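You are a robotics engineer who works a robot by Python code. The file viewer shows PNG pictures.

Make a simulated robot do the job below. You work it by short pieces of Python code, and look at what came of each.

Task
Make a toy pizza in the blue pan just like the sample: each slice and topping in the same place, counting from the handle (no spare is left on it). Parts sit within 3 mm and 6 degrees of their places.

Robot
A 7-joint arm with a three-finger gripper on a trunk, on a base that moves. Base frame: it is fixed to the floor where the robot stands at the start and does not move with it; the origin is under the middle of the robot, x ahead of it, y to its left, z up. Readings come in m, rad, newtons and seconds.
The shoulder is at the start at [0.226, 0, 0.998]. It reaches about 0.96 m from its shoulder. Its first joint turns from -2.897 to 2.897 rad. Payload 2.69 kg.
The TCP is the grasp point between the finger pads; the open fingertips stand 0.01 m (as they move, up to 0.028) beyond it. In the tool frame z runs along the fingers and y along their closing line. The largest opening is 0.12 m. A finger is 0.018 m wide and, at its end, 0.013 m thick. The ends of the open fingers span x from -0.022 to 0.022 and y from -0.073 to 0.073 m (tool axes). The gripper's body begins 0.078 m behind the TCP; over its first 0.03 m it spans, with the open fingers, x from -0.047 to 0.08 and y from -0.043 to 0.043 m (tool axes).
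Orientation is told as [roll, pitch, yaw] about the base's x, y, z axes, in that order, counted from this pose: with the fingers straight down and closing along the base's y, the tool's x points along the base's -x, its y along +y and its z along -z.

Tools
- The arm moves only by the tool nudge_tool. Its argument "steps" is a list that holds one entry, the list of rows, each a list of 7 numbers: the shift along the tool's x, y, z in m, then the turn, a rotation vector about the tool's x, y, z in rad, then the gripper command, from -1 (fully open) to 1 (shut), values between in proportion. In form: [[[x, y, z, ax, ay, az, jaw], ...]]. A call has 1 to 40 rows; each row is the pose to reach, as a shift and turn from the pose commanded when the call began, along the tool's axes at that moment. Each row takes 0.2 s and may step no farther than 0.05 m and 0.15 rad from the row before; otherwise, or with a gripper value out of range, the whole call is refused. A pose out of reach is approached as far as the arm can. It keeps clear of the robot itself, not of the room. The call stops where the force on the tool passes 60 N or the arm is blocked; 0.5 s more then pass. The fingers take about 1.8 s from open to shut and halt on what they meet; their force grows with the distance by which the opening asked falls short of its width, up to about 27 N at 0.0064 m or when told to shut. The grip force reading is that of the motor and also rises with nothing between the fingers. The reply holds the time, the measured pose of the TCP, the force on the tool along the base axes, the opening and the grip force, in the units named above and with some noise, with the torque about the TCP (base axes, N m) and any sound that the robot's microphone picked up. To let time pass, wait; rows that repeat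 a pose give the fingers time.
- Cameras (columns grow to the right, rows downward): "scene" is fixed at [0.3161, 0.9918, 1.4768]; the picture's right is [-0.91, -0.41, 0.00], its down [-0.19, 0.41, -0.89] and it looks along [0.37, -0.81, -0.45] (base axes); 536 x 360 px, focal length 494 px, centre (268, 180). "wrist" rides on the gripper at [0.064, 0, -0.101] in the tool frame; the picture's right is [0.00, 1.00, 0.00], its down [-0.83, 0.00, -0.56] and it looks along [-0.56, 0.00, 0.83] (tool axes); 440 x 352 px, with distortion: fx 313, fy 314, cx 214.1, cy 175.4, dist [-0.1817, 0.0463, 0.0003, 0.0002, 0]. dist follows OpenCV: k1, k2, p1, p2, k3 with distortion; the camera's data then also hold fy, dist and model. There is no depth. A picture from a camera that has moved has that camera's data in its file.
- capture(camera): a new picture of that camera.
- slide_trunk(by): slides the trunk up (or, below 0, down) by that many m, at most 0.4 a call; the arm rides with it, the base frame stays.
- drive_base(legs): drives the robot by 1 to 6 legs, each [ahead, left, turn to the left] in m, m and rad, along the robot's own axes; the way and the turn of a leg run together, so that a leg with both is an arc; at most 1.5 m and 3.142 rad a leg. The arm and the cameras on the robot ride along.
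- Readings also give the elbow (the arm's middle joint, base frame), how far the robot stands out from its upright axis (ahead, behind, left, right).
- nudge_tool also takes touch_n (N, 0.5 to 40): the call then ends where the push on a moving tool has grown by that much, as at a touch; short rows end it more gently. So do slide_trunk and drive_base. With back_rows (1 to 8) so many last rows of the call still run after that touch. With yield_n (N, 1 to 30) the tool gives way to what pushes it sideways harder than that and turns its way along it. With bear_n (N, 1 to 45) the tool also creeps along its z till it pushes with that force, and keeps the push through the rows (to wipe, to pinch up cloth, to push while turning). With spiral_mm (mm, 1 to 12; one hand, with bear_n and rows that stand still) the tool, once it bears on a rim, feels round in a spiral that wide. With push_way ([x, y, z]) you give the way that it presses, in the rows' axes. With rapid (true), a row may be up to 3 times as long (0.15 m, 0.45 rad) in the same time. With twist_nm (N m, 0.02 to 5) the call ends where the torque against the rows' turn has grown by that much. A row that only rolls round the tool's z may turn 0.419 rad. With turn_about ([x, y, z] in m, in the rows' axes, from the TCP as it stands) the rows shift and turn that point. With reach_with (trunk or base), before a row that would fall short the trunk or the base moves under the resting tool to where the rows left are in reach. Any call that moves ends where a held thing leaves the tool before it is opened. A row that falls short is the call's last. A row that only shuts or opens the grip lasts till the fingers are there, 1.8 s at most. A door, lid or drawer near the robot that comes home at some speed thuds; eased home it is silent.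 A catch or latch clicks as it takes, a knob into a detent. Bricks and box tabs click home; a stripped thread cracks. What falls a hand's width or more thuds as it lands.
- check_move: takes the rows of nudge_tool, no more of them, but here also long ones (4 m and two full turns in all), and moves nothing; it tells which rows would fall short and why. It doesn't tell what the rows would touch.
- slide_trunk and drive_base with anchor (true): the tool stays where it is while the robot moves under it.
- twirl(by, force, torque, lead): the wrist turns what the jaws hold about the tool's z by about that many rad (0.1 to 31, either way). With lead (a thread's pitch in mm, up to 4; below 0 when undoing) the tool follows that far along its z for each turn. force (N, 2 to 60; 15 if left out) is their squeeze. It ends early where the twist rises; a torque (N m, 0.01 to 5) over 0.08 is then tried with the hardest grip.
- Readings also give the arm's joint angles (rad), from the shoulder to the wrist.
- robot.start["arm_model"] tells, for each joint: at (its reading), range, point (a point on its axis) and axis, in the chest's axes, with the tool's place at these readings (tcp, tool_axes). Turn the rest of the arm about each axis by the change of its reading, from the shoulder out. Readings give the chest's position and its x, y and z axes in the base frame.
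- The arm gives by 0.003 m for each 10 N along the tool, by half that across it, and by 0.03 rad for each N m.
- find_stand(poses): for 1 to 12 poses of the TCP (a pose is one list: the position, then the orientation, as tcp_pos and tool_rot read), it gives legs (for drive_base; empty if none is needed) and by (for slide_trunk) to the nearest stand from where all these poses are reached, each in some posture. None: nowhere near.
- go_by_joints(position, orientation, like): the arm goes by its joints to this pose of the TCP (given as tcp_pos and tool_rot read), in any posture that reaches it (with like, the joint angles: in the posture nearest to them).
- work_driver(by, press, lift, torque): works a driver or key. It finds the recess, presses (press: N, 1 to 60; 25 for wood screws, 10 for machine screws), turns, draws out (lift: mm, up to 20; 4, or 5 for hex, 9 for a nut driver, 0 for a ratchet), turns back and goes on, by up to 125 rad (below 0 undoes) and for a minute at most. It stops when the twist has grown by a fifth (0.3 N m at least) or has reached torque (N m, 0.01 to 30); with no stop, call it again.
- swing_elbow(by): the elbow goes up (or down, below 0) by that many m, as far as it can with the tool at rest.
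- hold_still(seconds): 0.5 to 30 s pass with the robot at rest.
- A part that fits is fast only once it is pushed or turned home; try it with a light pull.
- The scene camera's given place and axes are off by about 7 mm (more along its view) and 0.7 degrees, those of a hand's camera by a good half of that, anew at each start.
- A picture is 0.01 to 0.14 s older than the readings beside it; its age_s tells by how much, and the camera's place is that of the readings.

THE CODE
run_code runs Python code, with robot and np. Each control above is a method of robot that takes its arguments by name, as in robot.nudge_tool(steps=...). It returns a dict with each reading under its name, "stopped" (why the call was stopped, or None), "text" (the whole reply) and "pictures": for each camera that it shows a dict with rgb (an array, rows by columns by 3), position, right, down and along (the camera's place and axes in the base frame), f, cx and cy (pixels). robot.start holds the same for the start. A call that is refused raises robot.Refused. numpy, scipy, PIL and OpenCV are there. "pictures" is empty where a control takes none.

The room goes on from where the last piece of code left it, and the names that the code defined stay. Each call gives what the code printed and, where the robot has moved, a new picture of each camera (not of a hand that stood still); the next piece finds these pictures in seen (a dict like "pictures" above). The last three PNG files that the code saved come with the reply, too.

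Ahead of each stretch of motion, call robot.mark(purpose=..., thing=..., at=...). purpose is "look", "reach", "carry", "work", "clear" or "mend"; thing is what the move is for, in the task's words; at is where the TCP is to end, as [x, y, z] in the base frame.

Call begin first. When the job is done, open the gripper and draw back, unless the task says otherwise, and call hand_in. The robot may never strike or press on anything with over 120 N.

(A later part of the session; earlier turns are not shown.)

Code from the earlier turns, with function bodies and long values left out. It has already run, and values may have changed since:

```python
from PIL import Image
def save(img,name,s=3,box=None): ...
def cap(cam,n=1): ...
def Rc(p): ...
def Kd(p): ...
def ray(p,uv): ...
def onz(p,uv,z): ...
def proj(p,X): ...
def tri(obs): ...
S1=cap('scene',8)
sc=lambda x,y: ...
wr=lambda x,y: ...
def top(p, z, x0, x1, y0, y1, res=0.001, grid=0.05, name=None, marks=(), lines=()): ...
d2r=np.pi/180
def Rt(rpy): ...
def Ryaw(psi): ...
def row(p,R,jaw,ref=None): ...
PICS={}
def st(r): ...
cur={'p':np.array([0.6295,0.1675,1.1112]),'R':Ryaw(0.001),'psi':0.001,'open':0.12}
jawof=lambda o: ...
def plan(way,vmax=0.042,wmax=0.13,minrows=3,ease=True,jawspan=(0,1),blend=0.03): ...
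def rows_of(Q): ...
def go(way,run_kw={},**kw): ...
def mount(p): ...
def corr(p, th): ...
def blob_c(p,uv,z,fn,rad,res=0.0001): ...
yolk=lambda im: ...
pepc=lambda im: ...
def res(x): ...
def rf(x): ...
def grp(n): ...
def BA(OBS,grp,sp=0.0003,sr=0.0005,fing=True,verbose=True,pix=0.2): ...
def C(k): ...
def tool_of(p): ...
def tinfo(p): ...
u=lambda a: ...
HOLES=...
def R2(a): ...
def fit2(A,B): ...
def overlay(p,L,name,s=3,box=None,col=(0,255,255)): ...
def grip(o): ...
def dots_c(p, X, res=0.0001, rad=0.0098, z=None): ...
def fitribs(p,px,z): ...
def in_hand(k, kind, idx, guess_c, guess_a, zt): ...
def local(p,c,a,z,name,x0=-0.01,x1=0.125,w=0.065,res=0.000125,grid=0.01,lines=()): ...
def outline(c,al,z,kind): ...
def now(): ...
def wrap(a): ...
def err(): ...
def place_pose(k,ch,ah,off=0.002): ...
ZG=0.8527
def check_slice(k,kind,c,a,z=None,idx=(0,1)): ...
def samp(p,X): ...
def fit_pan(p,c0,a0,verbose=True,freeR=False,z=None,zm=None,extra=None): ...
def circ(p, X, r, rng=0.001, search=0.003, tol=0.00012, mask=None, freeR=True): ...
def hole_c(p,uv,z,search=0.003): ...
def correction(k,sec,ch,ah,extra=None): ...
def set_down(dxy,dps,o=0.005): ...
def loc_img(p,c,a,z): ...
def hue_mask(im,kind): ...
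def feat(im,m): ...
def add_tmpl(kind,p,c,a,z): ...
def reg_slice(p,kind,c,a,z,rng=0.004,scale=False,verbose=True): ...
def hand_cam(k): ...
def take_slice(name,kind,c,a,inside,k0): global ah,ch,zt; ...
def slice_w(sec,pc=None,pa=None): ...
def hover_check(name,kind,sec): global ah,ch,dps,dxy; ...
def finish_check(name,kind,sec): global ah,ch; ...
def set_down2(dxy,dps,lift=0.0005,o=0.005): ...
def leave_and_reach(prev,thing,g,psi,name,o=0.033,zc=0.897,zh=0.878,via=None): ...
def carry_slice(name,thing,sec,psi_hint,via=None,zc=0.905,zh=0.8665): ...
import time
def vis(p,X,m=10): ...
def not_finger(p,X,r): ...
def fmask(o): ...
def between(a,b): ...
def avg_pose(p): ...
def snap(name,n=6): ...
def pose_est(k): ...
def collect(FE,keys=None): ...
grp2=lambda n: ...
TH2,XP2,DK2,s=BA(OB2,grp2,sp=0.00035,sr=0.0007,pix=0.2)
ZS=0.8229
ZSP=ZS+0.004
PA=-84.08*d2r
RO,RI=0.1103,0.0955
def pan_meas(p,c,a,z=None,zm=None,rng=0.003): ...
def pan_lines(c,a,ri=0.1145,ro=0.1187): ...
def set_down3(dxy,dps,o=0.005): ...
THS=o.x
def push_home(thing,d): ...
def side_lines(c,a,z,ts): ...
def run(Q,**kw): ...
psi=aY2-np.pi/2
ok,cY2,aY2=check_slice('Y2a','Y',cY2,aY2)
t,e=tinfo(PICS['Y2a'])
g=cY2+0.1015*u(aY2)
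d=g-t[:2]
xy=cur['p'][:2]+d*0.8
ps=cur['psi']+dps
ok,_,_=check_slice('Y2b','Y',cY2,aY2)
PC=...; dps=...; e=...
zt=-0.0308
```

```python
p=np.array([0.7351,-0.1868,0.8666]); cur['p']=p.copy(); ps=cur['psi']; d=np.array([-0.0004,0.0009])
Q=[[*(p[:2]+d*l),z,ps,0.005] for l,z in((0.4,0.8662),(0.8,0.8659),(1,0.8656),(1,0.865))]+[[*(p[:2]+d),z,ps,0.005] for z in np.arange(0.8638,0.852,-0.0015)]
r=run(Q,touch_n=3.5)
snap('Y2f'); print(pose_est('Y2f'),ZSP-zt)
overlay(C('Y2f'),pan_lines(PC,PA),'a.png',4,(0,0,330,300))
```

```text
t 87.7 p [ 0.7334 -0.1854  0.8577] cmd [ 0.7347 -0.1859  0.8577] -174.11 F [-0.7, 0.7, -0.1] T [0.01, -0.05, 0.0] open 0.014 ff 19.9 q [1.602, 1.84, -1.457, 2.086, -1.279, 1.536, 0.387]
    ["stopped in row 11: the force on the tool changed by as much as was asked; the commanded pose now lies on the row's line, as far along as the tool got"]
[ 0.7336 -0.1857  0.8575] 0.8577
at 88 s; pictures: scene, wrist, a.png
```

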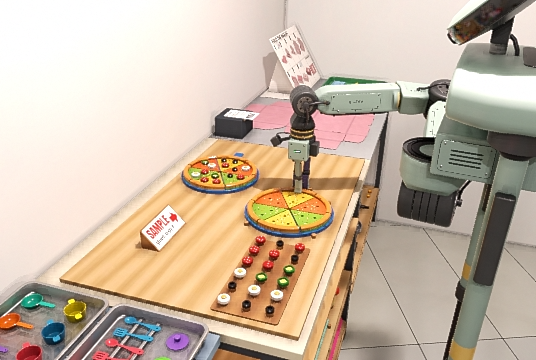

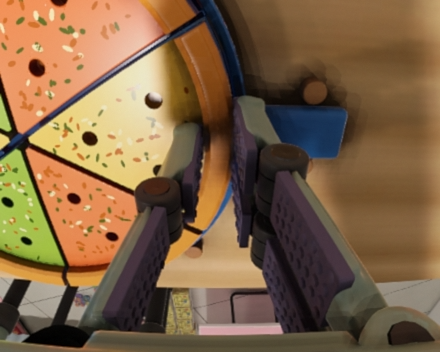

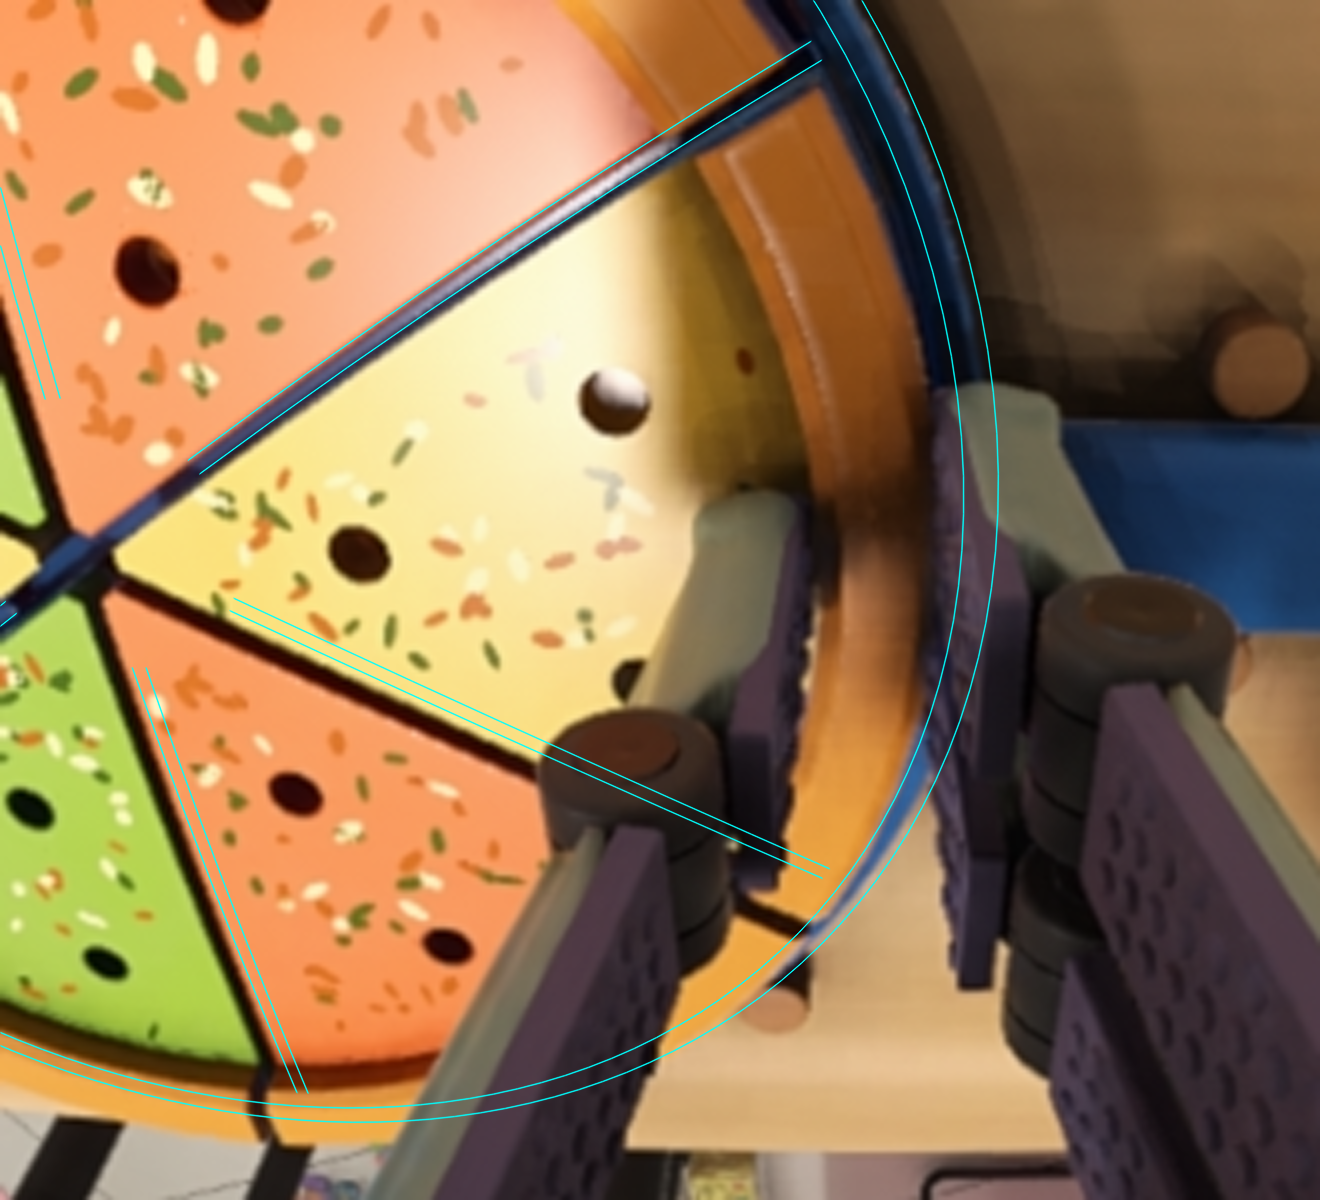

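```python
KIND={0:'Y',1:'O',2:'G',3:'Y',4:'G',5:'O'}
def holes_seen(k,z=None,search=0.0035,pc=None,skip=()):
    p=C(k); p['open']=PICS[k]['open']; out={}; z=z or ZSP; pc=PC if pc is None else pc
    for s in range(6):
        a=PA+s*np.pi/3
        for i,h in enumerate(HOLES[KIND[s]]):
            if (s,i) in skip: continue
            X=np.r_[pc+R2(a)@(h+[0.001,0]),z]
            if vis(p,X,5) and not_finger(p,X,0.0047):
                o=circ(p,X,0.0039,search=search)
                if o[3]>0.7 and abs(o[2]-0.0078)<0.0005: out[(s,i)]=o
    return out
for k,bad in(('Y2f',()),('Y2d',(0,)),('O2e',(0,)),('O2d',(0,5)),('O1f',(0,5)),('G2e',(0,1,5)),('G1e',(0,1,4,5))):
    hs=holes_seen(k,skip=[(s,i) for s in bad for i in range(3)]); print(k)
    for (s,i),o in hs.items():
        a=PA+s*np.pi/3; print('  ',s,i,o[0][:2],'radial/lateral',np.round((R2(-a)@(o[0][:2]-PC)-HOLES[KIND[s]][i])*1e3,1),round(o[2]*1e3,1))
top(C('W2'),0.832,0.59,0.76,0.04,0.34,0.0002,grid=0.02,name='a.png')
save(PICS['O1b']['rgb'],'b.png',7,(110,220,320,335))
save(PICS['Y1i']['rgb'],'c.png',7,(290,0,440,210))
```

```text
Y2f
   0 0 [ 0.7274 -0.1229] radial/lateral [1.2 0.3] 7.5
   0 1 [ 0.7499 -0.1548] radial/lateral [1.2 0.4] 7.8
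   1 0 [ 0.7616 -0.1007] radial/lateral [-0.4 -0.2] 7.9
   5 0 [ 0.6882 -0.1089] radial/lateral [0.5 0.4] 7.4
Y2d
   1 0 [ 0.7608 -0.101 ] radial/lateral [-1.  -0.8] 7.9
   4 0 [ 0.6787 -0.0649] radial/lateral [1.5 1.3] 7.4
   5 0 [ 0.6873 -0.1093] radial/lateral [1.4 0.1] 7.4
O2e
   1 0 [ 0.7611 -0.1009] radial/lateral [-0.8 -0.6] 7.4
   4 0 [ 0.6787 -0.0648] radial/lateral [1.5 1.3] 7.9
   4 1 [ 0.6463 -0.0689] radial/lateral [1.5 1.3] 8.1
   5 0 [ 0.6861 -0.1095] radial/lateral [ 2.5 -0.3] 7.8
O2d
   1 0 [ 0.7614 -0.0994] radial/lateral [-1.1  0.8] 7.4
   4 0 [ 0.6786 -0.0634] radial/lateral [2.2 0.1] 8.0
   4 1 [ 0.646  -0.0675] radial/lateral [2.2 0.2] 8.1
O1f
   1 0 [ 0.7612 -0.0997] radial/lateral [-1.2  0.5] 7.8
   2 0 [ 0.7618 -0.0544] radial/lateral [1.9 0.5] 7.8
G2e
   3 0 [ 0.7184 -0.0437] radial/lateral [1.  0.5] 7.9
   3 1 [ 0.696  -0.0119] radial/lateral [0.9 0.5] 8.0
   4 0 [ 0.6788 -0.0637] radial/lateral [1.9 0.3] 7.8
G1e
   2 0 [ 0.7623 -0.0546] radial/lateral [2.2 0.1] 7.8
   2 1 [ 0.7749 -0.0245] radial/lateral [2.  0.2] 8.0
   3 0 [ 0.7198 -0.0435] radial/lateral [ 1.  -0.9] 7.7
   3 2 [ 0.735  -0.0079] radial/lateral [ 0.9 -0.7] 7.9
at 88 s; pictures: a.png, b.png, c.png
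```

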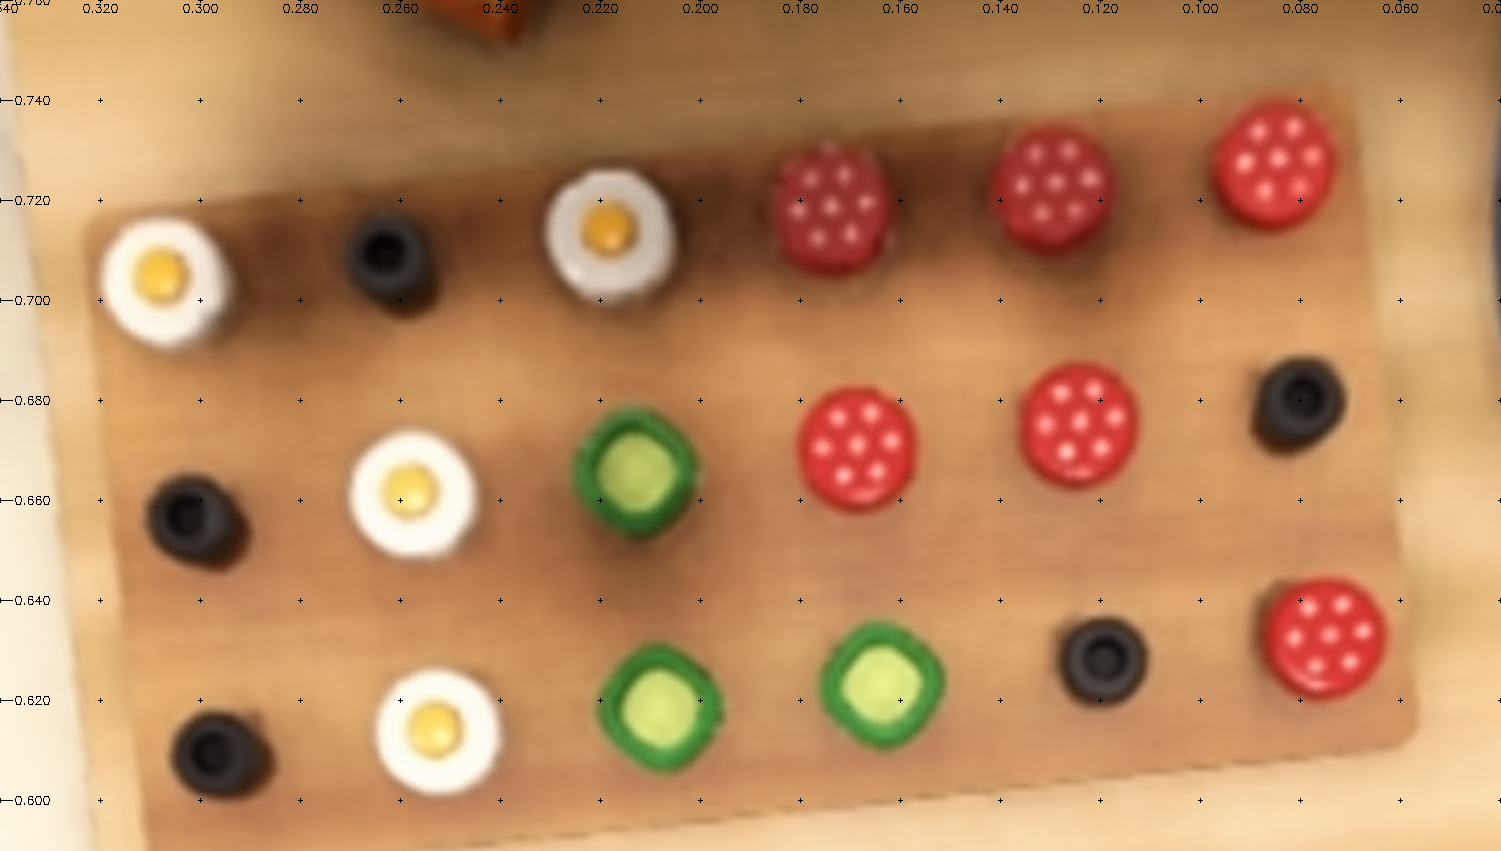

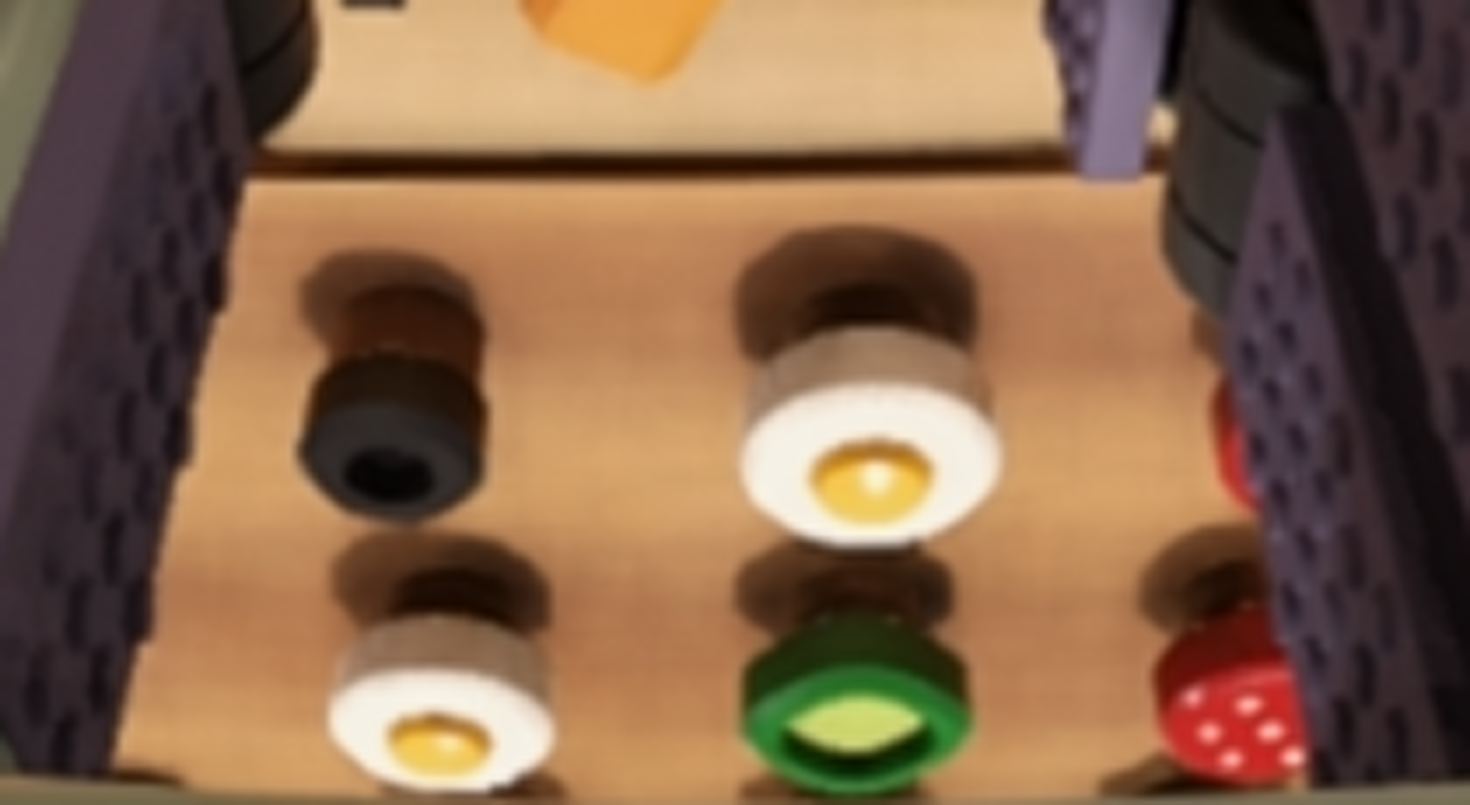

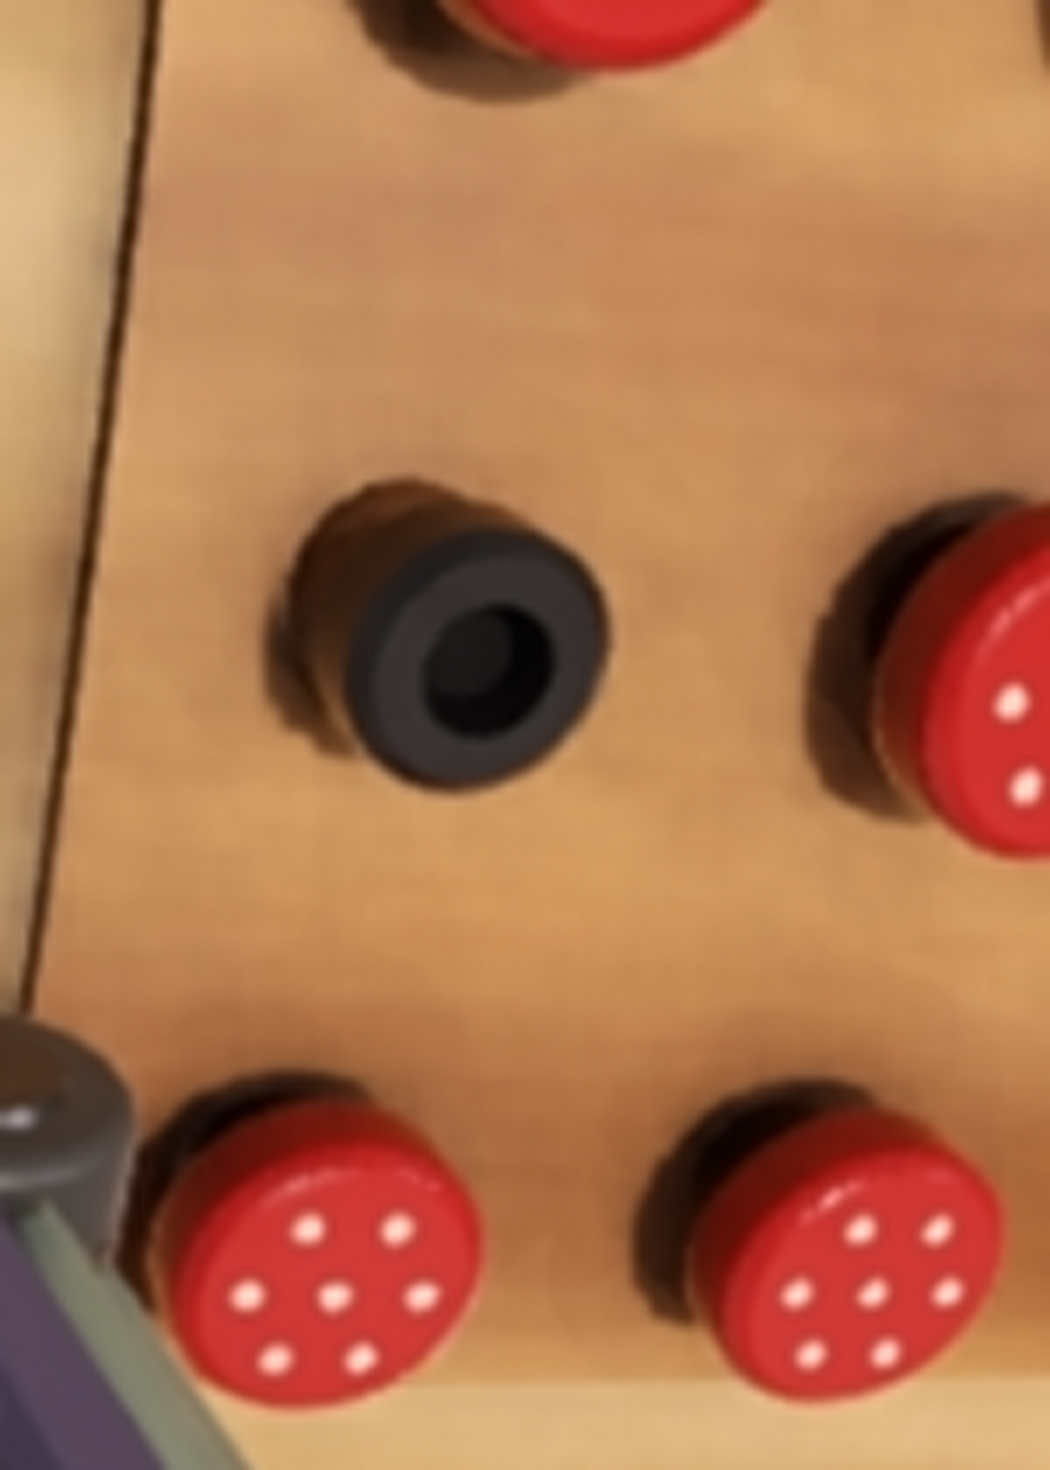

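```python
a=top(C('G2b'),0.8355,0.92,1.08,-0.26,-0.10,0.00022,grid=0.02); b=top(C('G2a'),0.8355,0.92,1.08,-0.26,-0.10,0.00022,grid=0.02)
Image.fromarray(np.hstack([a,b])).save('a.png')
a=top(C('O1b'),0.832,0.64,0.74,0.15,0.29,0.0001,grid=0.01,name='b.png'); print(C('O1b')['position'])
a=top(corr(S1,THS),0.8355,0.86,1.12,-0.36,-0.06,0.0004,grid=0.02); b=top(C('W1'),0.8355,0.86,1.12,-0.36,-0.06,0.0004,grid=0.02)
Image.fromarray(np.hstack([a,b])).save('c.png')
for k,X in(('G2b',(0.971,-0.127)),('G2a',(1.0,-0.238)),('O1d',(0.922,-0.187))):
    print(k,dots_c(C(k),np.r_[X,0.8355]))
```

```text
[0.8829 0.2476 0.9559]
G2b (array([ 0.9718, -0.1251,  0.8355]), array([ 96.4029, 247.9076]), np.float64(13.3), np.float64(7.01), np.float64(13.1))
G2a (array([ 1.0009, -0.236 ,  0.8355]), array([ 21.7752, 271.3012]), np.float64(38.5), np.float64(6.78), np.float64(37.7))
O1d (array([ 0.9208, -0.189 ,  0.8355]), array([435.3818, 167.7384]), np.float64(36.4), np.float64(6.88), np.float64(37.9))
at 88 s; pictures: a.png, b.png, c.png
```

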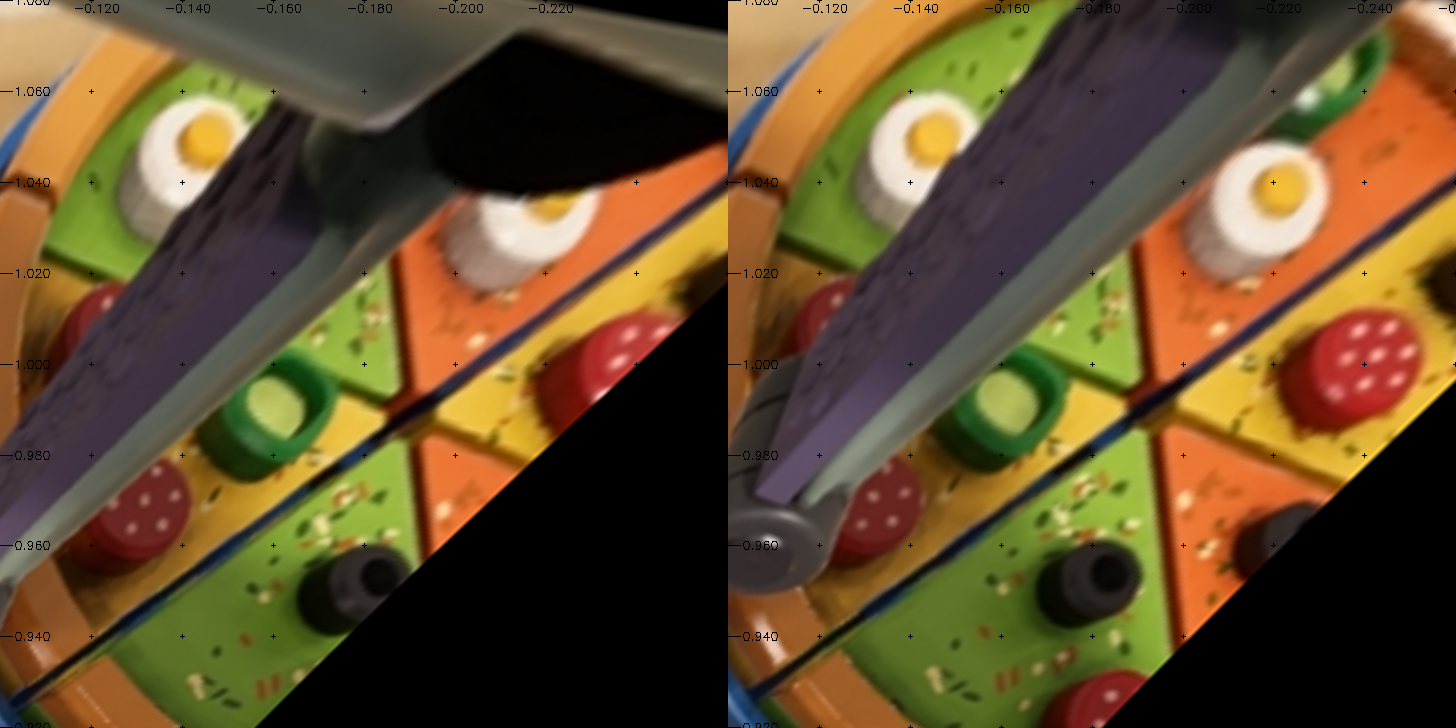

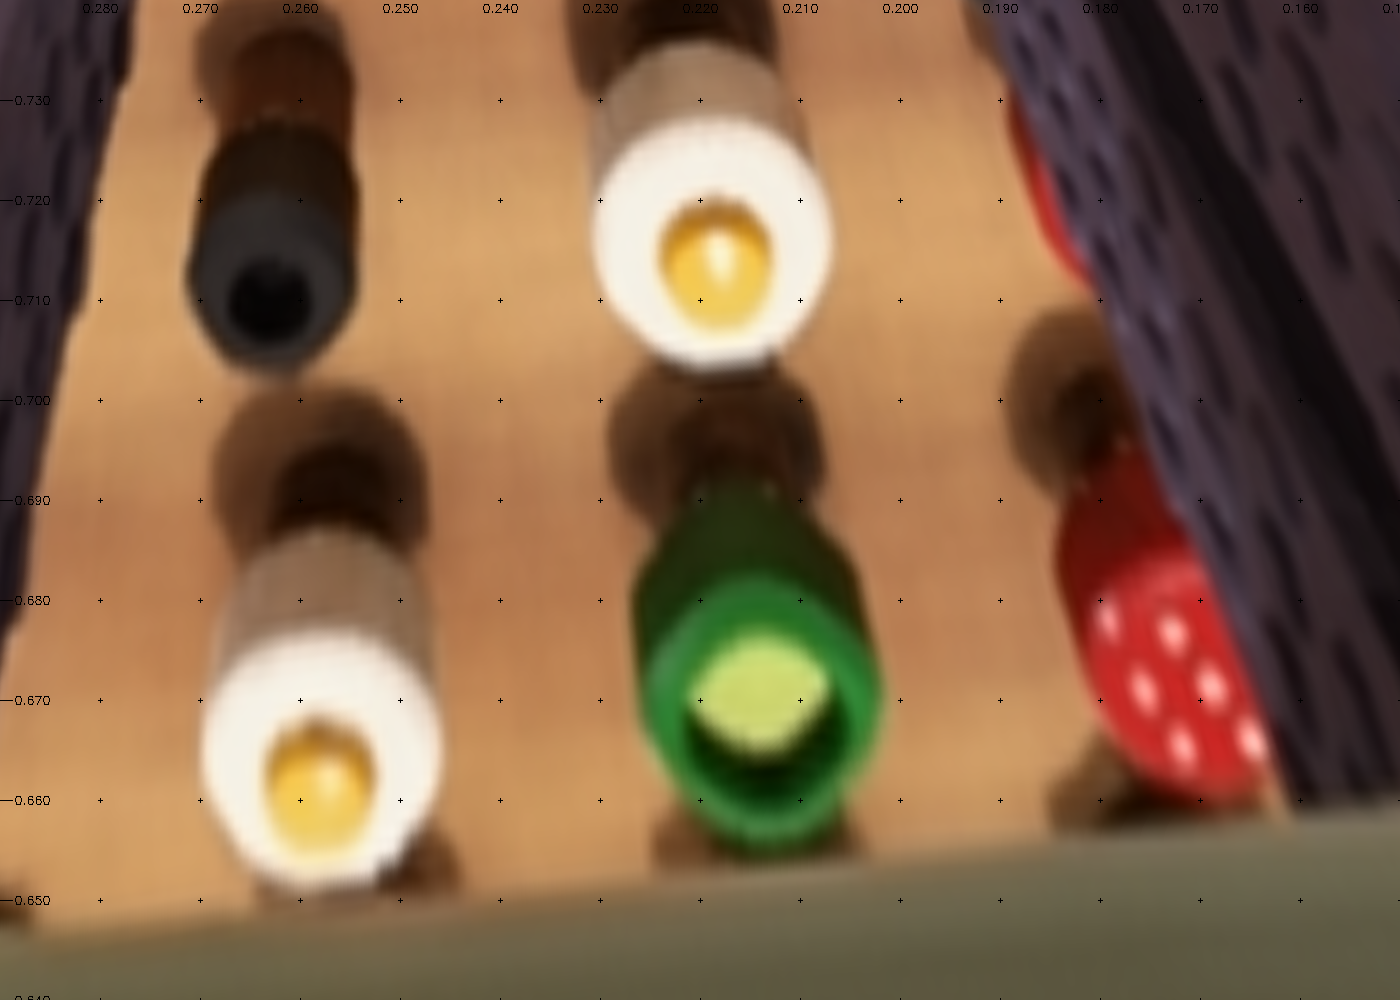

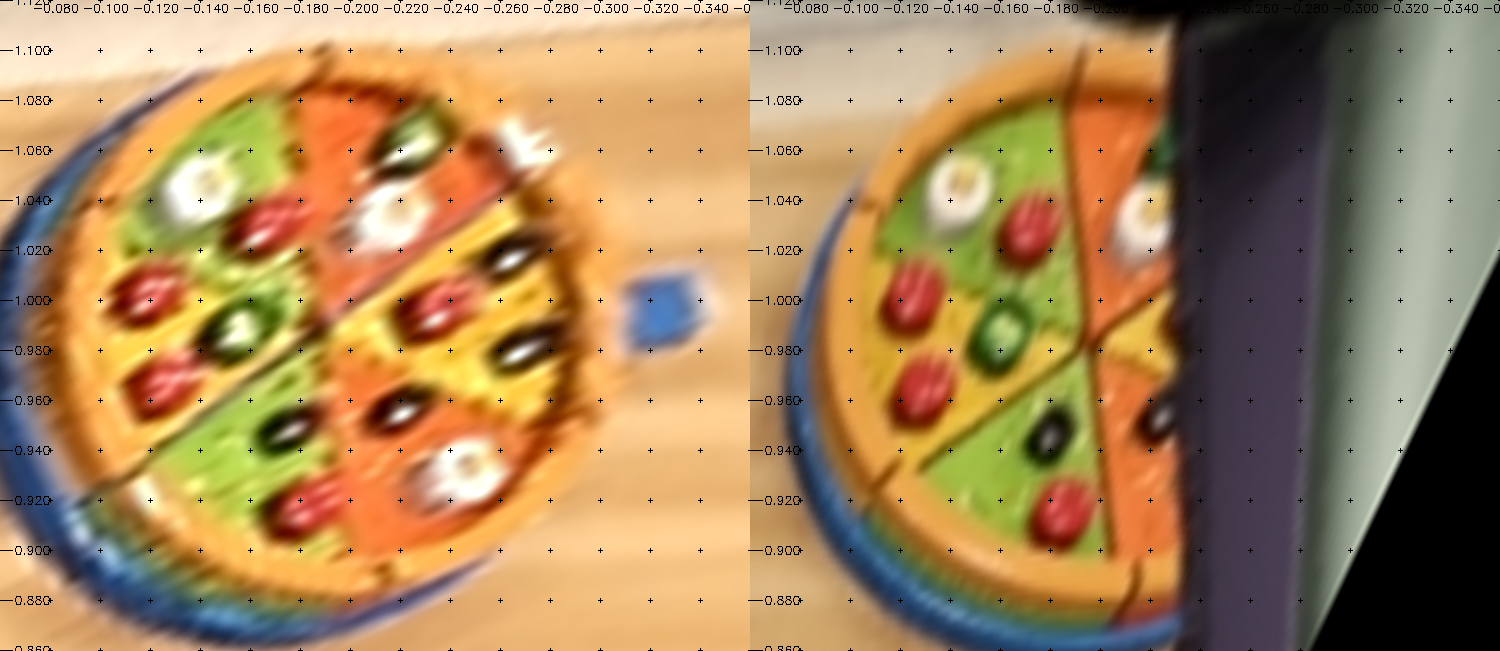

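```python
RAD={'P':0.012,'E':0.0122,'G':0.0123,'L':0.0086}   # pepperoni, egg, green pepper, olive
HT={'P':0.008,'E':0.007,'G':0.008,'L':0.009}
TARG={(0,0):'P',(0,1):'L',(0,2):'L',(1,0):'E',(1,1):'G',(2,0):'P',(2,1):'E',(3,0):'G',(3,1):'P',(3,2):'P',(4,0):'L',(4,1):'P',(5,0):'L',(5,1):'E'}
SOFF={0:(1.2,0.3),1:(-0.8,0),2:(2.0,0.2),3:(1.0,0),4:(1.8,0.6),5:(1.0,0.2)}
def hole_w(h): 
    a=PA+h[0]*np.pi/3; return PC+R2(a)@(HOLES[KIND[h[0]]][h[1]]+np.array(SOFF[h[0]])*1e-3)
def boxes(a0,a1):  # in the yaw frame: x ahead, y left; two fingers at +y
    return [(-0.022,-0.004,a0,a1+0.013),(0.004,0.022,a0,a1+0.013),(-0.009,0.009,-a1-0.013,-a0)]
def clr_circle(c,psi,B,o,r):
    q=R2(-psi)@(o-c); return min(np.hypot(max(b[0]-q[0],0,q[0]-b[1]),max(b[2]-q[1],0,q[1]-b[3])) for b in B)-r
def clr_crust(h,psi,B):
    a=PA+h[0]*np.pi/3; c=R2(a)@HOLES[KIND[h[0]]][h[1]]
    return RI-max(np.linalg.norm(c+R2(psi)@[x,y]) for b in B for x in b[:2] for y in b[2:])
PS=np.arange(-360,0,2.)*d2r; HL=list(TARG)
CC={}; CP={}
for h in HL:
    r=RAD[TARG[h]]; B=boxes(r-0.0008,r+0.0025)
    CC[h]=np.array([clr_crust(h,p,B) for p in PS])
    for g in HL:
        if g!=h: CP[h,g]=np.array([clr_circle(hole_w(h),p,B,hole_w(g),RAD[TARG[g]]) for p in PS])
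    i=np.argsort(-CC[h])[:6]; print(h,TARG[h],'crust best',np.round(CC[h][i]*1e3,1),np.round(PS[i]/d2r))
from functools import lru_cache
def options(h,placed):
    m=np.full(len(PS),0.02)
    for g in placed: m=np.minimum(m,CP[h,g])
    return m
def score(h,placed):
    m=options(h,placed); return np.minimum(m,CC[h]+max(0,0.003-CC[h].max())).max()
@lru_cache(None)
def best(mask):
    if mask==(1<<14)-1: return (1,())
    placed=[HL[i] for i in range(14) if mask>>i&1]; o=(-1,())
    for i in range(14):
        if not mask>>i&1:
            b=best(mask|1<<i)
            if b[0]>o[0]:
                s=min(score(HL[i],placed),b[0])
                if s>o[0]: o=(s,(HL[i],)+b[1])
    return o
b=best(0); print(b)
for n,h in enumerate(b[1]):
    m=options(h,b[1][:n]); s=np.minimum(m,CC[h]+max(0,0.003-CC[h].max())); i=s.argmax(); print(h,TARG[h],round(PS[i]/d2r),'toppings',round(m[i]*1e3,1),'crust',round(CC[h][i]*1e3,1))
```

```text
(0, 0) P crust best [34.6 34.6 34.5 34.4 34.  33.9] [ -66. -282. -284.  -64. -286.  -62.]
(0, 1) L crust best [1.2 1.1 1.  0.8 0.8 0.6] [-270.  -48.  -50. -272. -268.  -46.]
(0, 2) L crust best [1.2 1.2 0.9 0.8 0.8 0.6] [ -78. -300. -298.  -80.  -76. -302.]
(1, 0) E crust best [31.1 31.1 30.6 30.6 30.4 30.4] [-222.   -6. -224.   -4.   -8. -220.]
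(1, 1) G crust best [-0.7 -0.7 -1.3 -1.3 -1.3 -1.4] [  -8. -220. -222.   -6.  -10. -218.]
(2, 0) P crust best [27.9 27.9 27.3 27.3 27.3 27.3] [-162. -306. -164. -308. -304. -160.]
(2, 1) E crust best [-0.4 -0.5 -0.6 -0.7 -1.1 -1.3] [-148. -296. -294. -146. -150. -292.]
(3, 0) G crust best [34.5 34.5 34.3 34.2 33.8 33.8] [-246. -102. -104. -244. -248. -100.]
(3, 1) P crust best [ 0.8  0.6  0.5  0.3  0.1 -0.2] [ -86. -234. -232.  -84.  -88. -230.]
(3, 2) P crust best [ 0.7  0.5  0.5  0.4  0.1 -0.1] [-262. -114. -116. -264. -260. -118.]
(4, 0) L crust best [29.4 29.4 29.  28.9 28.7 28.6] [-184.  -44.  -46. -182. -186.  -42.]
(4, 1) P crust best [-0.3 -0.5 -0.5 -0.6 -1.  -1.1] [ -28. -174. -176.  -26.  -30. -172.]
(5, 0) L crust best [32.6 32.5 32.4 32.4 32.  31.9] [-124. -344. -346. -122. -348. -120.]
(5, 1) E crust best [-0.7 -0.7 -1.2 -1.3 -1.3 -1.4] [-128. -340. -342. -126. -130. -338.]
(np.float64(0.0015459228560917), ((0, 0), (0, 1), (0, 2), (1, 1), (1, 0), (2, 0), (2, 1), (3, 0), (3, 1), (3, 2), (4, 1), (4, 0), (5, 1), (5, 0)))
(0, 0) P -360 toppings 20.0 crust 28.1
(0, 1) L -48 toppings 5.0 crust 1.1
(0, 2) L -300 toppings 5.0 crust 1.2
(1, 1) G -8 toppings 20.0 crust -0.7
(1, 0) E -4 toppings 10.5 crust 30.6
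(2, 0) P -296 toppings 20.0 crust 25.3
(2, 1) E -296 toppings 4.9 crust -0.5
(3, 0) G -356 toppings 20.0 crust 25.0
(3, 1) P -234 toppings 7.7 crust 0.6
(3, 2) P -120 toppings 1.7 crust -0.7
(4, 1) P -28 toppings 20.0 crust -0.3
(4, 0) L -152 toppings 9.3 crust 24.1
(5, 1) E -128 toppings 20.0 crust -0.7
(5, 0) L -346 toppings 10.2 crust 32.4
at 88 s; pictures: none, as the robot has not moved
```

```python
LAY=['PLGGEL','LPPGEL','PPPELE']
ks=[('r00',0,0),('r11',1,1),('r12',1,2),('r20',2,0),('r21',2,1),('r22',2,2)]
TO,TA,e=fit2([[0.048*i,0.045*j] for n,i,j in ks],[XP2[n] for n,i,j in ks]); print(TO,TA/d2r,e.ravel())
TRAY={(i,j):(LAY[i][j],TO+R2(TA)@[0.048*i,0.045*j]) for i in range(3) for j in range(6)}
YS=np.arange(-240,21,2.); YR=YS*d2r; idx=(((YS%360)-360+360)/2).astype(int)%180
CCy={h:CC[h][idx] for h in HL}; CPy={k:v[idx] for k,v in CP.items()}
CT={}
for a,(ka,pa_) in TRAY.items():
    B=boxes(RAD[ka],RAD[ka]+0.0045)
    for b_,(kb,pb) in TRAY.items():
        if a!=b_ and np.linalg.norm(pa_-pb)<0.08: CT[a,b_]=np.array([clr_circle(pa_,p,B,pb,RAD[kb]) for p in YR])
DY=YS[None,:]-YS[:,None]; ROT=np.abs(DY)/37.
def evaluate(order,src,ret=False):
    cost=np.where(YS==-174,0,1e3); pos=np.array([0.7336,-0.1857]); left=set(TRAY); placed=[]; back=[]
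    for h in order:
        s=src[h]; left.discard(s); c=np.full(len(YS),0.02)
        for o in left:
            if (s,o) in CT: c=np.minimum(c,CT[s,o])
        tr=np.linalg.norm(TRAY[s][1]-pos)/0.19; M=cost[:,None]+np.maximum(ROT,tr)+0.25*ROT+(np.maximum(0.004-c,0)*1500)[None,:]
        back.append(M.argmin(0)); cost=M.min(0); pos=TRAY[s][1]
        m=np.full(len(YS),0.02)
        for g in placed: m=np.minimum(m,CPy[h,g])
        pen=np.maximum(0.005-m,0)*700+np.maximum(0.002-m,0)*3000+np.maximum(min(CCy[h].max(),0.004)-CCy[h],0)*3000
        tr=np.linalg.norm(hole_w(h)-pos)/0.19; M=cost[:,None]+np.maximum(ROT,tr)+0.25*ROT+pen[None,:]
        if TARG[h]=='P': M=M+np.where(DY%60==0,0,50)
        if TARG[h]=='G': M=M+np.where((DY-(h[0]-3)*60)%90==0,0,50)
        back.append(M.argmin(0)); cost=M.min(0); pos=hole_w(h); placed.append(h)
    if not ret: return cost.min()
    j=cost.argmin(); ys=[]
    for bk in back[::-1]: ys.append(YS[j]); j=bk[j]
    return cost.min(),ys[::-1]
rng=np.random.default_rng(0); pool={k:[s for s in TRAY if TRAY[s][0]==k and s!=(0,0)] for k in RAD}
order=list(b[1]); src={}; used=set()
for h in order: src[h]=[s for s in pool[TARG[h]] if s not in used][0]; used.add(src[h])
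cur_c=evaluate(order,src); bestp=(cur_c,order,src); T0=time.time(); N=0
while time.time()-T0<40:
    T=0.6*(1-(time.time()-T0)/40)+0.01; o=list(order); s=dict(src); N+=1
    if rng.random()<0.55: o.insert(rng.integers(14),o.pop(rng.integers(14)))
    else:
        h=HL[rng.integers(14)]; P_=pool[TARG[h]]; n=P_[rng.integers(len(P_))]
        for g in s:
            if s[g]==n: s[g]=s[h]
        s[h]=n
    c=evaluate(o,s)
    if c<cur_c or rng.random()<np.exp((cur_c-c)/T):
        order,src,cur_c=o,s,c
        if c<bestp[0]: bestp=(c,o,s)
c,ys=evaluate(bestp[1],bestp[2],True); print(N,c); PLAN=[]; left=set(TRAY)
for n,h in enumerate(bestp[1]):
    s=bestp[2][h]; left.discard(s); ip=list(YS).index(ys[2*n]); iq=list(YS).index(ys[2*n+1])
    ct=min([CT[s,o][ip] for o in left if (s,o) in CT]+[0.02]); m=min([CPy[h,g][iq] for g in bestp[1][:n]]+[0.02])
    PLAN.append((h,s,ys[2*n]*d2r,ys[2*n+1]*d2r)); print(n,h,TARG[h],s,'pick',ys[2*n],'place',ys[2*n+1],'tray clr',round(ct*1e3,1),'top clr',round(m*1e3,1),'crust',round(CCy[h][iq]*1e3,1))
```

```text
[0.6328 0.0741] 6.072398611530493 [-0.18 -0.05 -0.01 -0.06 -0.08  0.1   0.17 -0.02  0.06 -0.04  0.05  0.06]
3138 50.74801784687354
0 (0, 2) L (0, 1) pick -112.0 place -78.0 tray clr 4.3 top clr 20.0 crust 1.2
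1 (3, 1) P (2, 1) pick -86.0 place -86.0 tray clr 6.5 top clr 20.0 crust 0.8
2 (0, 0) P (1, 2) pick -74.0 place -74.0 tray clr 5.5 top clr 12.5 crust 31.8
3 (4, 1) P (1, 1) pick -28.0 place -28.0 tray clr 9.4 top clr 20.0 crust -0.3
4 (3, 0) G (0, 2) pick -72.0 place -72.0 tray clr 9.9 top clr 15.6 crust 25.6
5 (2, 1) E (1, 4) pick -106.0 place -148.0 tray clr 5.1 top clr 20.0 crust -0.4
6 (2, 0) P (2, 2) pick -142.0 place -142.0 tray clr 5.0 top clr 7.4 crust 21.2
7 (4, 0) L (1, 0) pick -140.0 place -138.0 tray clr 5.8 top clr 5.8 crust 23.4
8 (5, 1) E (0, 4) pick -114.0 place -128.0 tray clr 4.6 top clr 20.0 crust -0.7
9 (3, 2) P (2, 0) pick -120.0 place -120.0 tray clr 20.0 top clr 1.7 crust -0.7
10 (5, 0) L (1, 5) pick -110.0 place -110.0 tray clr 4.8 top clr 6.4 crust 30.0
11 (1, 1) G (1, 3) pick -68.0 place -8.0 tray clr 4.2 top clr 19.4 crust -0.7
12 (1, 0) E (2, 3) pick -12.0 place -12.0 tray clr 4.5 top clr 5.1 crust 29.0
13 (0, 1) L (2, 4) pick -12.0 place -48.0 tray clr 4.5 top clr 5.0 crust 1.1
at 88 s; pictures: none, as the robot has not moved
```

```python
NAME={'P':'pepperoni topping','E':'egg topping','G':'green pepper topping','L':'olive topping'}
TIP=0.0286; ZTB=0.824; GH={'P':0.0037,'E':0.003,'G':0.0037,'L':0.0042}
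ZTOP={k:ZTB+HT[k] for k in HT}
APP={k:round(2*RAD[k]+0.009,4) for k in RAD}
def travel(xy,psi,zend,o=None,zc=0.895,lift=None,slow=(0.009,0.004,0),vmax=0.038):
    p0=cur['p'].copy(); o0=cur['open']; xy=np.array(xy)
    way=([([p0[0],p0[1],lift],cur['psi'],o0)] if lift else [])+[([p0[0],p0[1],zc],cur['psi'],o0),([xy[0],xy[1],zc],psi,o0),([xy[0],xy[1],zend+slow[0]],psi,o0)]
    Q=plan(way,vmax=vmax,blend=0.014); Q=np.r_[Q,[[xy[0],xy[1],zend+s,psi,o0] for s in slow[1:]]] if len(slow)>1 else Q
    if o is not None and abs(o-o0)>=0.003: Q[min(3,len(Q)-2):,4]=o
    return run(Q)
def reach_top(n,prev=None):
    h,s,ps,pq=PLAN[n]; k=TARG[h]; X=TRAY[s][1]
    robot.mark(purpose='reach',thing=NAME[k],at=[X[0],X[1],ZTB+GH[k]+TIP])
    travel(X+[0.0007,0],ps,0.874,o=APP[k],slow=(0,))
    return snap('T%da'%n)
p0=cur['p'].copy(); robot.mark(purpose='clear',thing='second yellow slice',at=[p0[0],p0[1],0.885])
grip(APP['L'])
P=reach_top(0); X=np.r_[TRAY[PLAN[0][1]][1],ZTOP['L']]
o=circ(C('T0a'),X,0.0042); print(o, o[0][:2]-tool_of(P)[0][:2]); o2=circ(C('T0a'),X,0.0083); print(o2)
ring=lambda X,r:np.array([np.r_[X[:2]+r*u(t),X[2]] for t in np.linspace(0,2*np.pi,49)])
overlay(C('T0a'),[ring(o[0],o[2]/2),ring(o2[0],o2[2]/2)],'a.png',6,(110,20,330,200))
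```

```text
t 88.2 p [ 0.7334 -0.1854  0.8577] cmd [ 0.7347 -0.1859  0.8577] -174.11 F [0.3, 0.5, -0.1] T [0.02, 0.0, 0.01] open 0.026 ff 0.0 q [1.602, 1.84, -1.457, 2.086, -1.279, 1.534, 0.387]
    ['mean force: [0.0, -0.24, 0.42]']
t 91.2 p [0.628  0.1192 0.8731] cmd [0.6288 0.1189 0.874 ] -112.0 F [0.5, -0.3, 0.8] T [0.01, 0.0, -0.03] open 0.026 ff 0.0 q [0.976, 1.901, -1.251, 2.505, -1.122, 1.491, 0.38]
(array([0.6283, 0.1192, 0.833 ]), array([218.8215, 127.5646]), np.float64(0.00862970794474194), np.float64(1.0)) [0.0013 0.0006]
(array([0.6286, 0.12  , 0.833 ]), array([218.8293, 125.8907]), np.float64(0.017168937782762045), np.float64(0.9166666666666666))
at 91 s; pictures: scene, wrist, a.png
```

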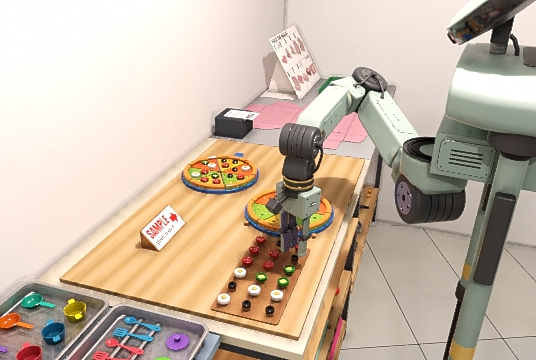

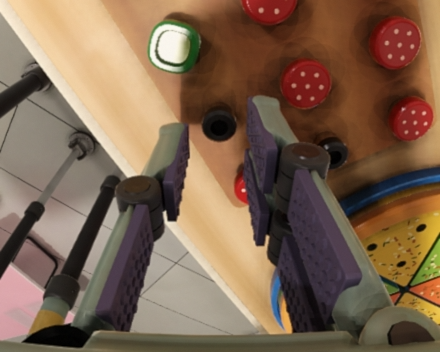

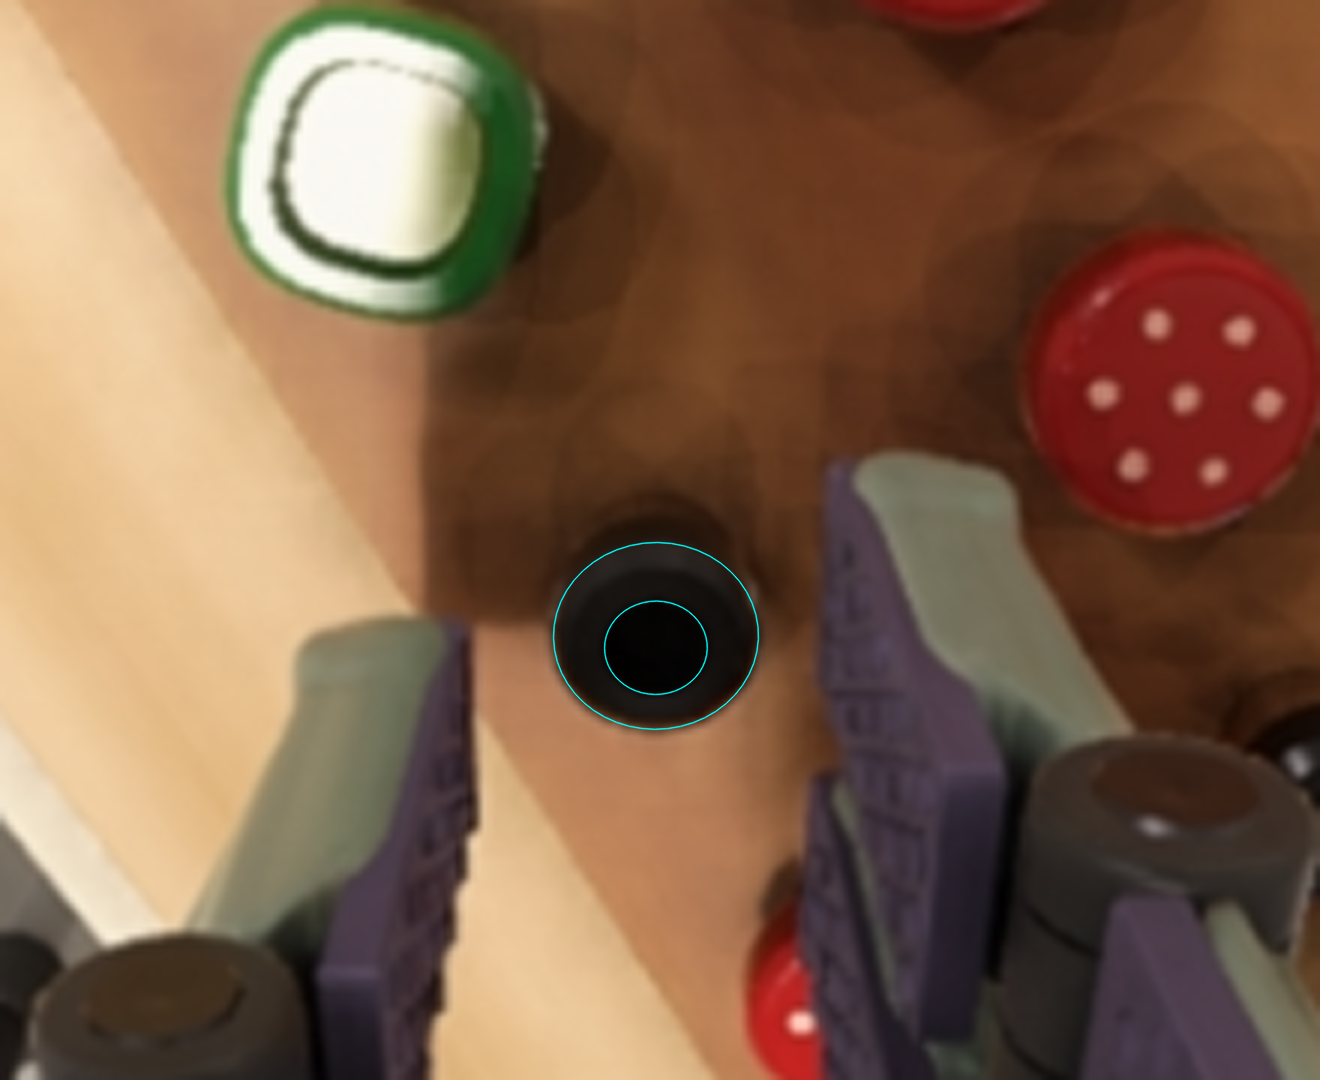

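```python
def loc_top(p,k,X,search=0.003):
    X=np.array(X,float)
    if k=='P':
        o=dots_c(p,X); return o[0],(o[4]>10 and abs(o[3]-6.85)<0.4),('dots',o[2],o[3],o[4])
    if k=='L':
        o=circ(p,X,0.0043,search=search); return o[0],(o[3]>0.6 and abs(o[2]-0.0086)<0.0007),('hole',round(o[2]*1e3,2),round(o[3],2))
def descend_grip(n):
    global inh,zh_
    h,s,ps,pq=PLAN[n]; k=TARG[h]; a='T%da'%n
    X,ok,info=loc_top(C(a),k,np.r_[TRAY[s][1],ZTOP[k]]); t=pose_est(a); d=X[:2]-t[:2]; print('top',X,ok,info,'corr',np.round(d*1e3,1))
    if not ok or np.linalg.norm(d)>0.0045: return False
    xy=cur['p'][:2]+d*0.85; zg=ZTB+GH[k]+TIP+0.5*(cur['p'][2]-t[2]); z0=cur['p'][2]
    run([[xy[0],xy[1],z0+(zg-z0)*f,cur['psi'],cur['open']] for f in(0.25,0.65,0.92,1.0)])
    b='T%db'%n; snap(b,3); X2,ok,info=loc_top(C(b),k,X); d=R2(-cur['psi'])@(X2[:2]-pose_est(b)[:2]); print('at grip',ok,info,'off',np.round(d*1e3,1))
    if not ok or np.linalg.norm(d)>0.003: return False
    grip(2*RAD[k]-0.0055); c='T%dc'%n; snap(c,3)
    zh_=ZTOP[k]-(0.5*(pose_est(b)[2]+pose_est(c)[2])+cur['p'][2]-0.0003)/2
    X3,ok,info=loc_top(hand_cam(c),k,[0,0,zh_]); inh=X3; print('in hand',np.round(X3*1e3,2),ok,info)
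    return ok
print(descend_grip(0))
overlay(hand_cam('T0c'),[ring(inh,0.0043),ring(inh,0.0086)],'a.png',8,(140,70,290,200))
```

```text
top [0.6283 0.1192 0.833 ] True ('hole', np.float64(8.63), np.float64(1.0)) corr [1.3 0.6]
t 92.4 p [0.6287 0.1191 0.8572] cmd [0.6299 0.1194 0.8572] -112.0 F [-0.2, 0.2, 0.6] T [-0.01, 0.02, 0.01] open 0.026 ff 0.0 q [0.967, 1.888, -1.307, 2.519, -1.173, 1.463, 0.389]
at grip True ('hole', np.float64(8.68), np.float64(1.0)) off [ 0.3 -0.7]
t 93.6 p [0.6285 0.1191 0.8571] cmd [0.6299 0.1194 0.8572] -112.0 F [-0.3, 0.7, 0.1] T [-0.03, -0.03, 0.02] open 0.0171 ff 15.7 q [0.967, 1.888, -1.307, 2.519, -1.173, 1.463, 0.389]
    ['mean force: [0.04, 0.09, -0.03]']
in hand [  0.45   0.16 -23.97] True ('hole', np.float64(8.74), np.float64(0.96))
True
at 94 s; pictures: scene, wrist, a.png
```

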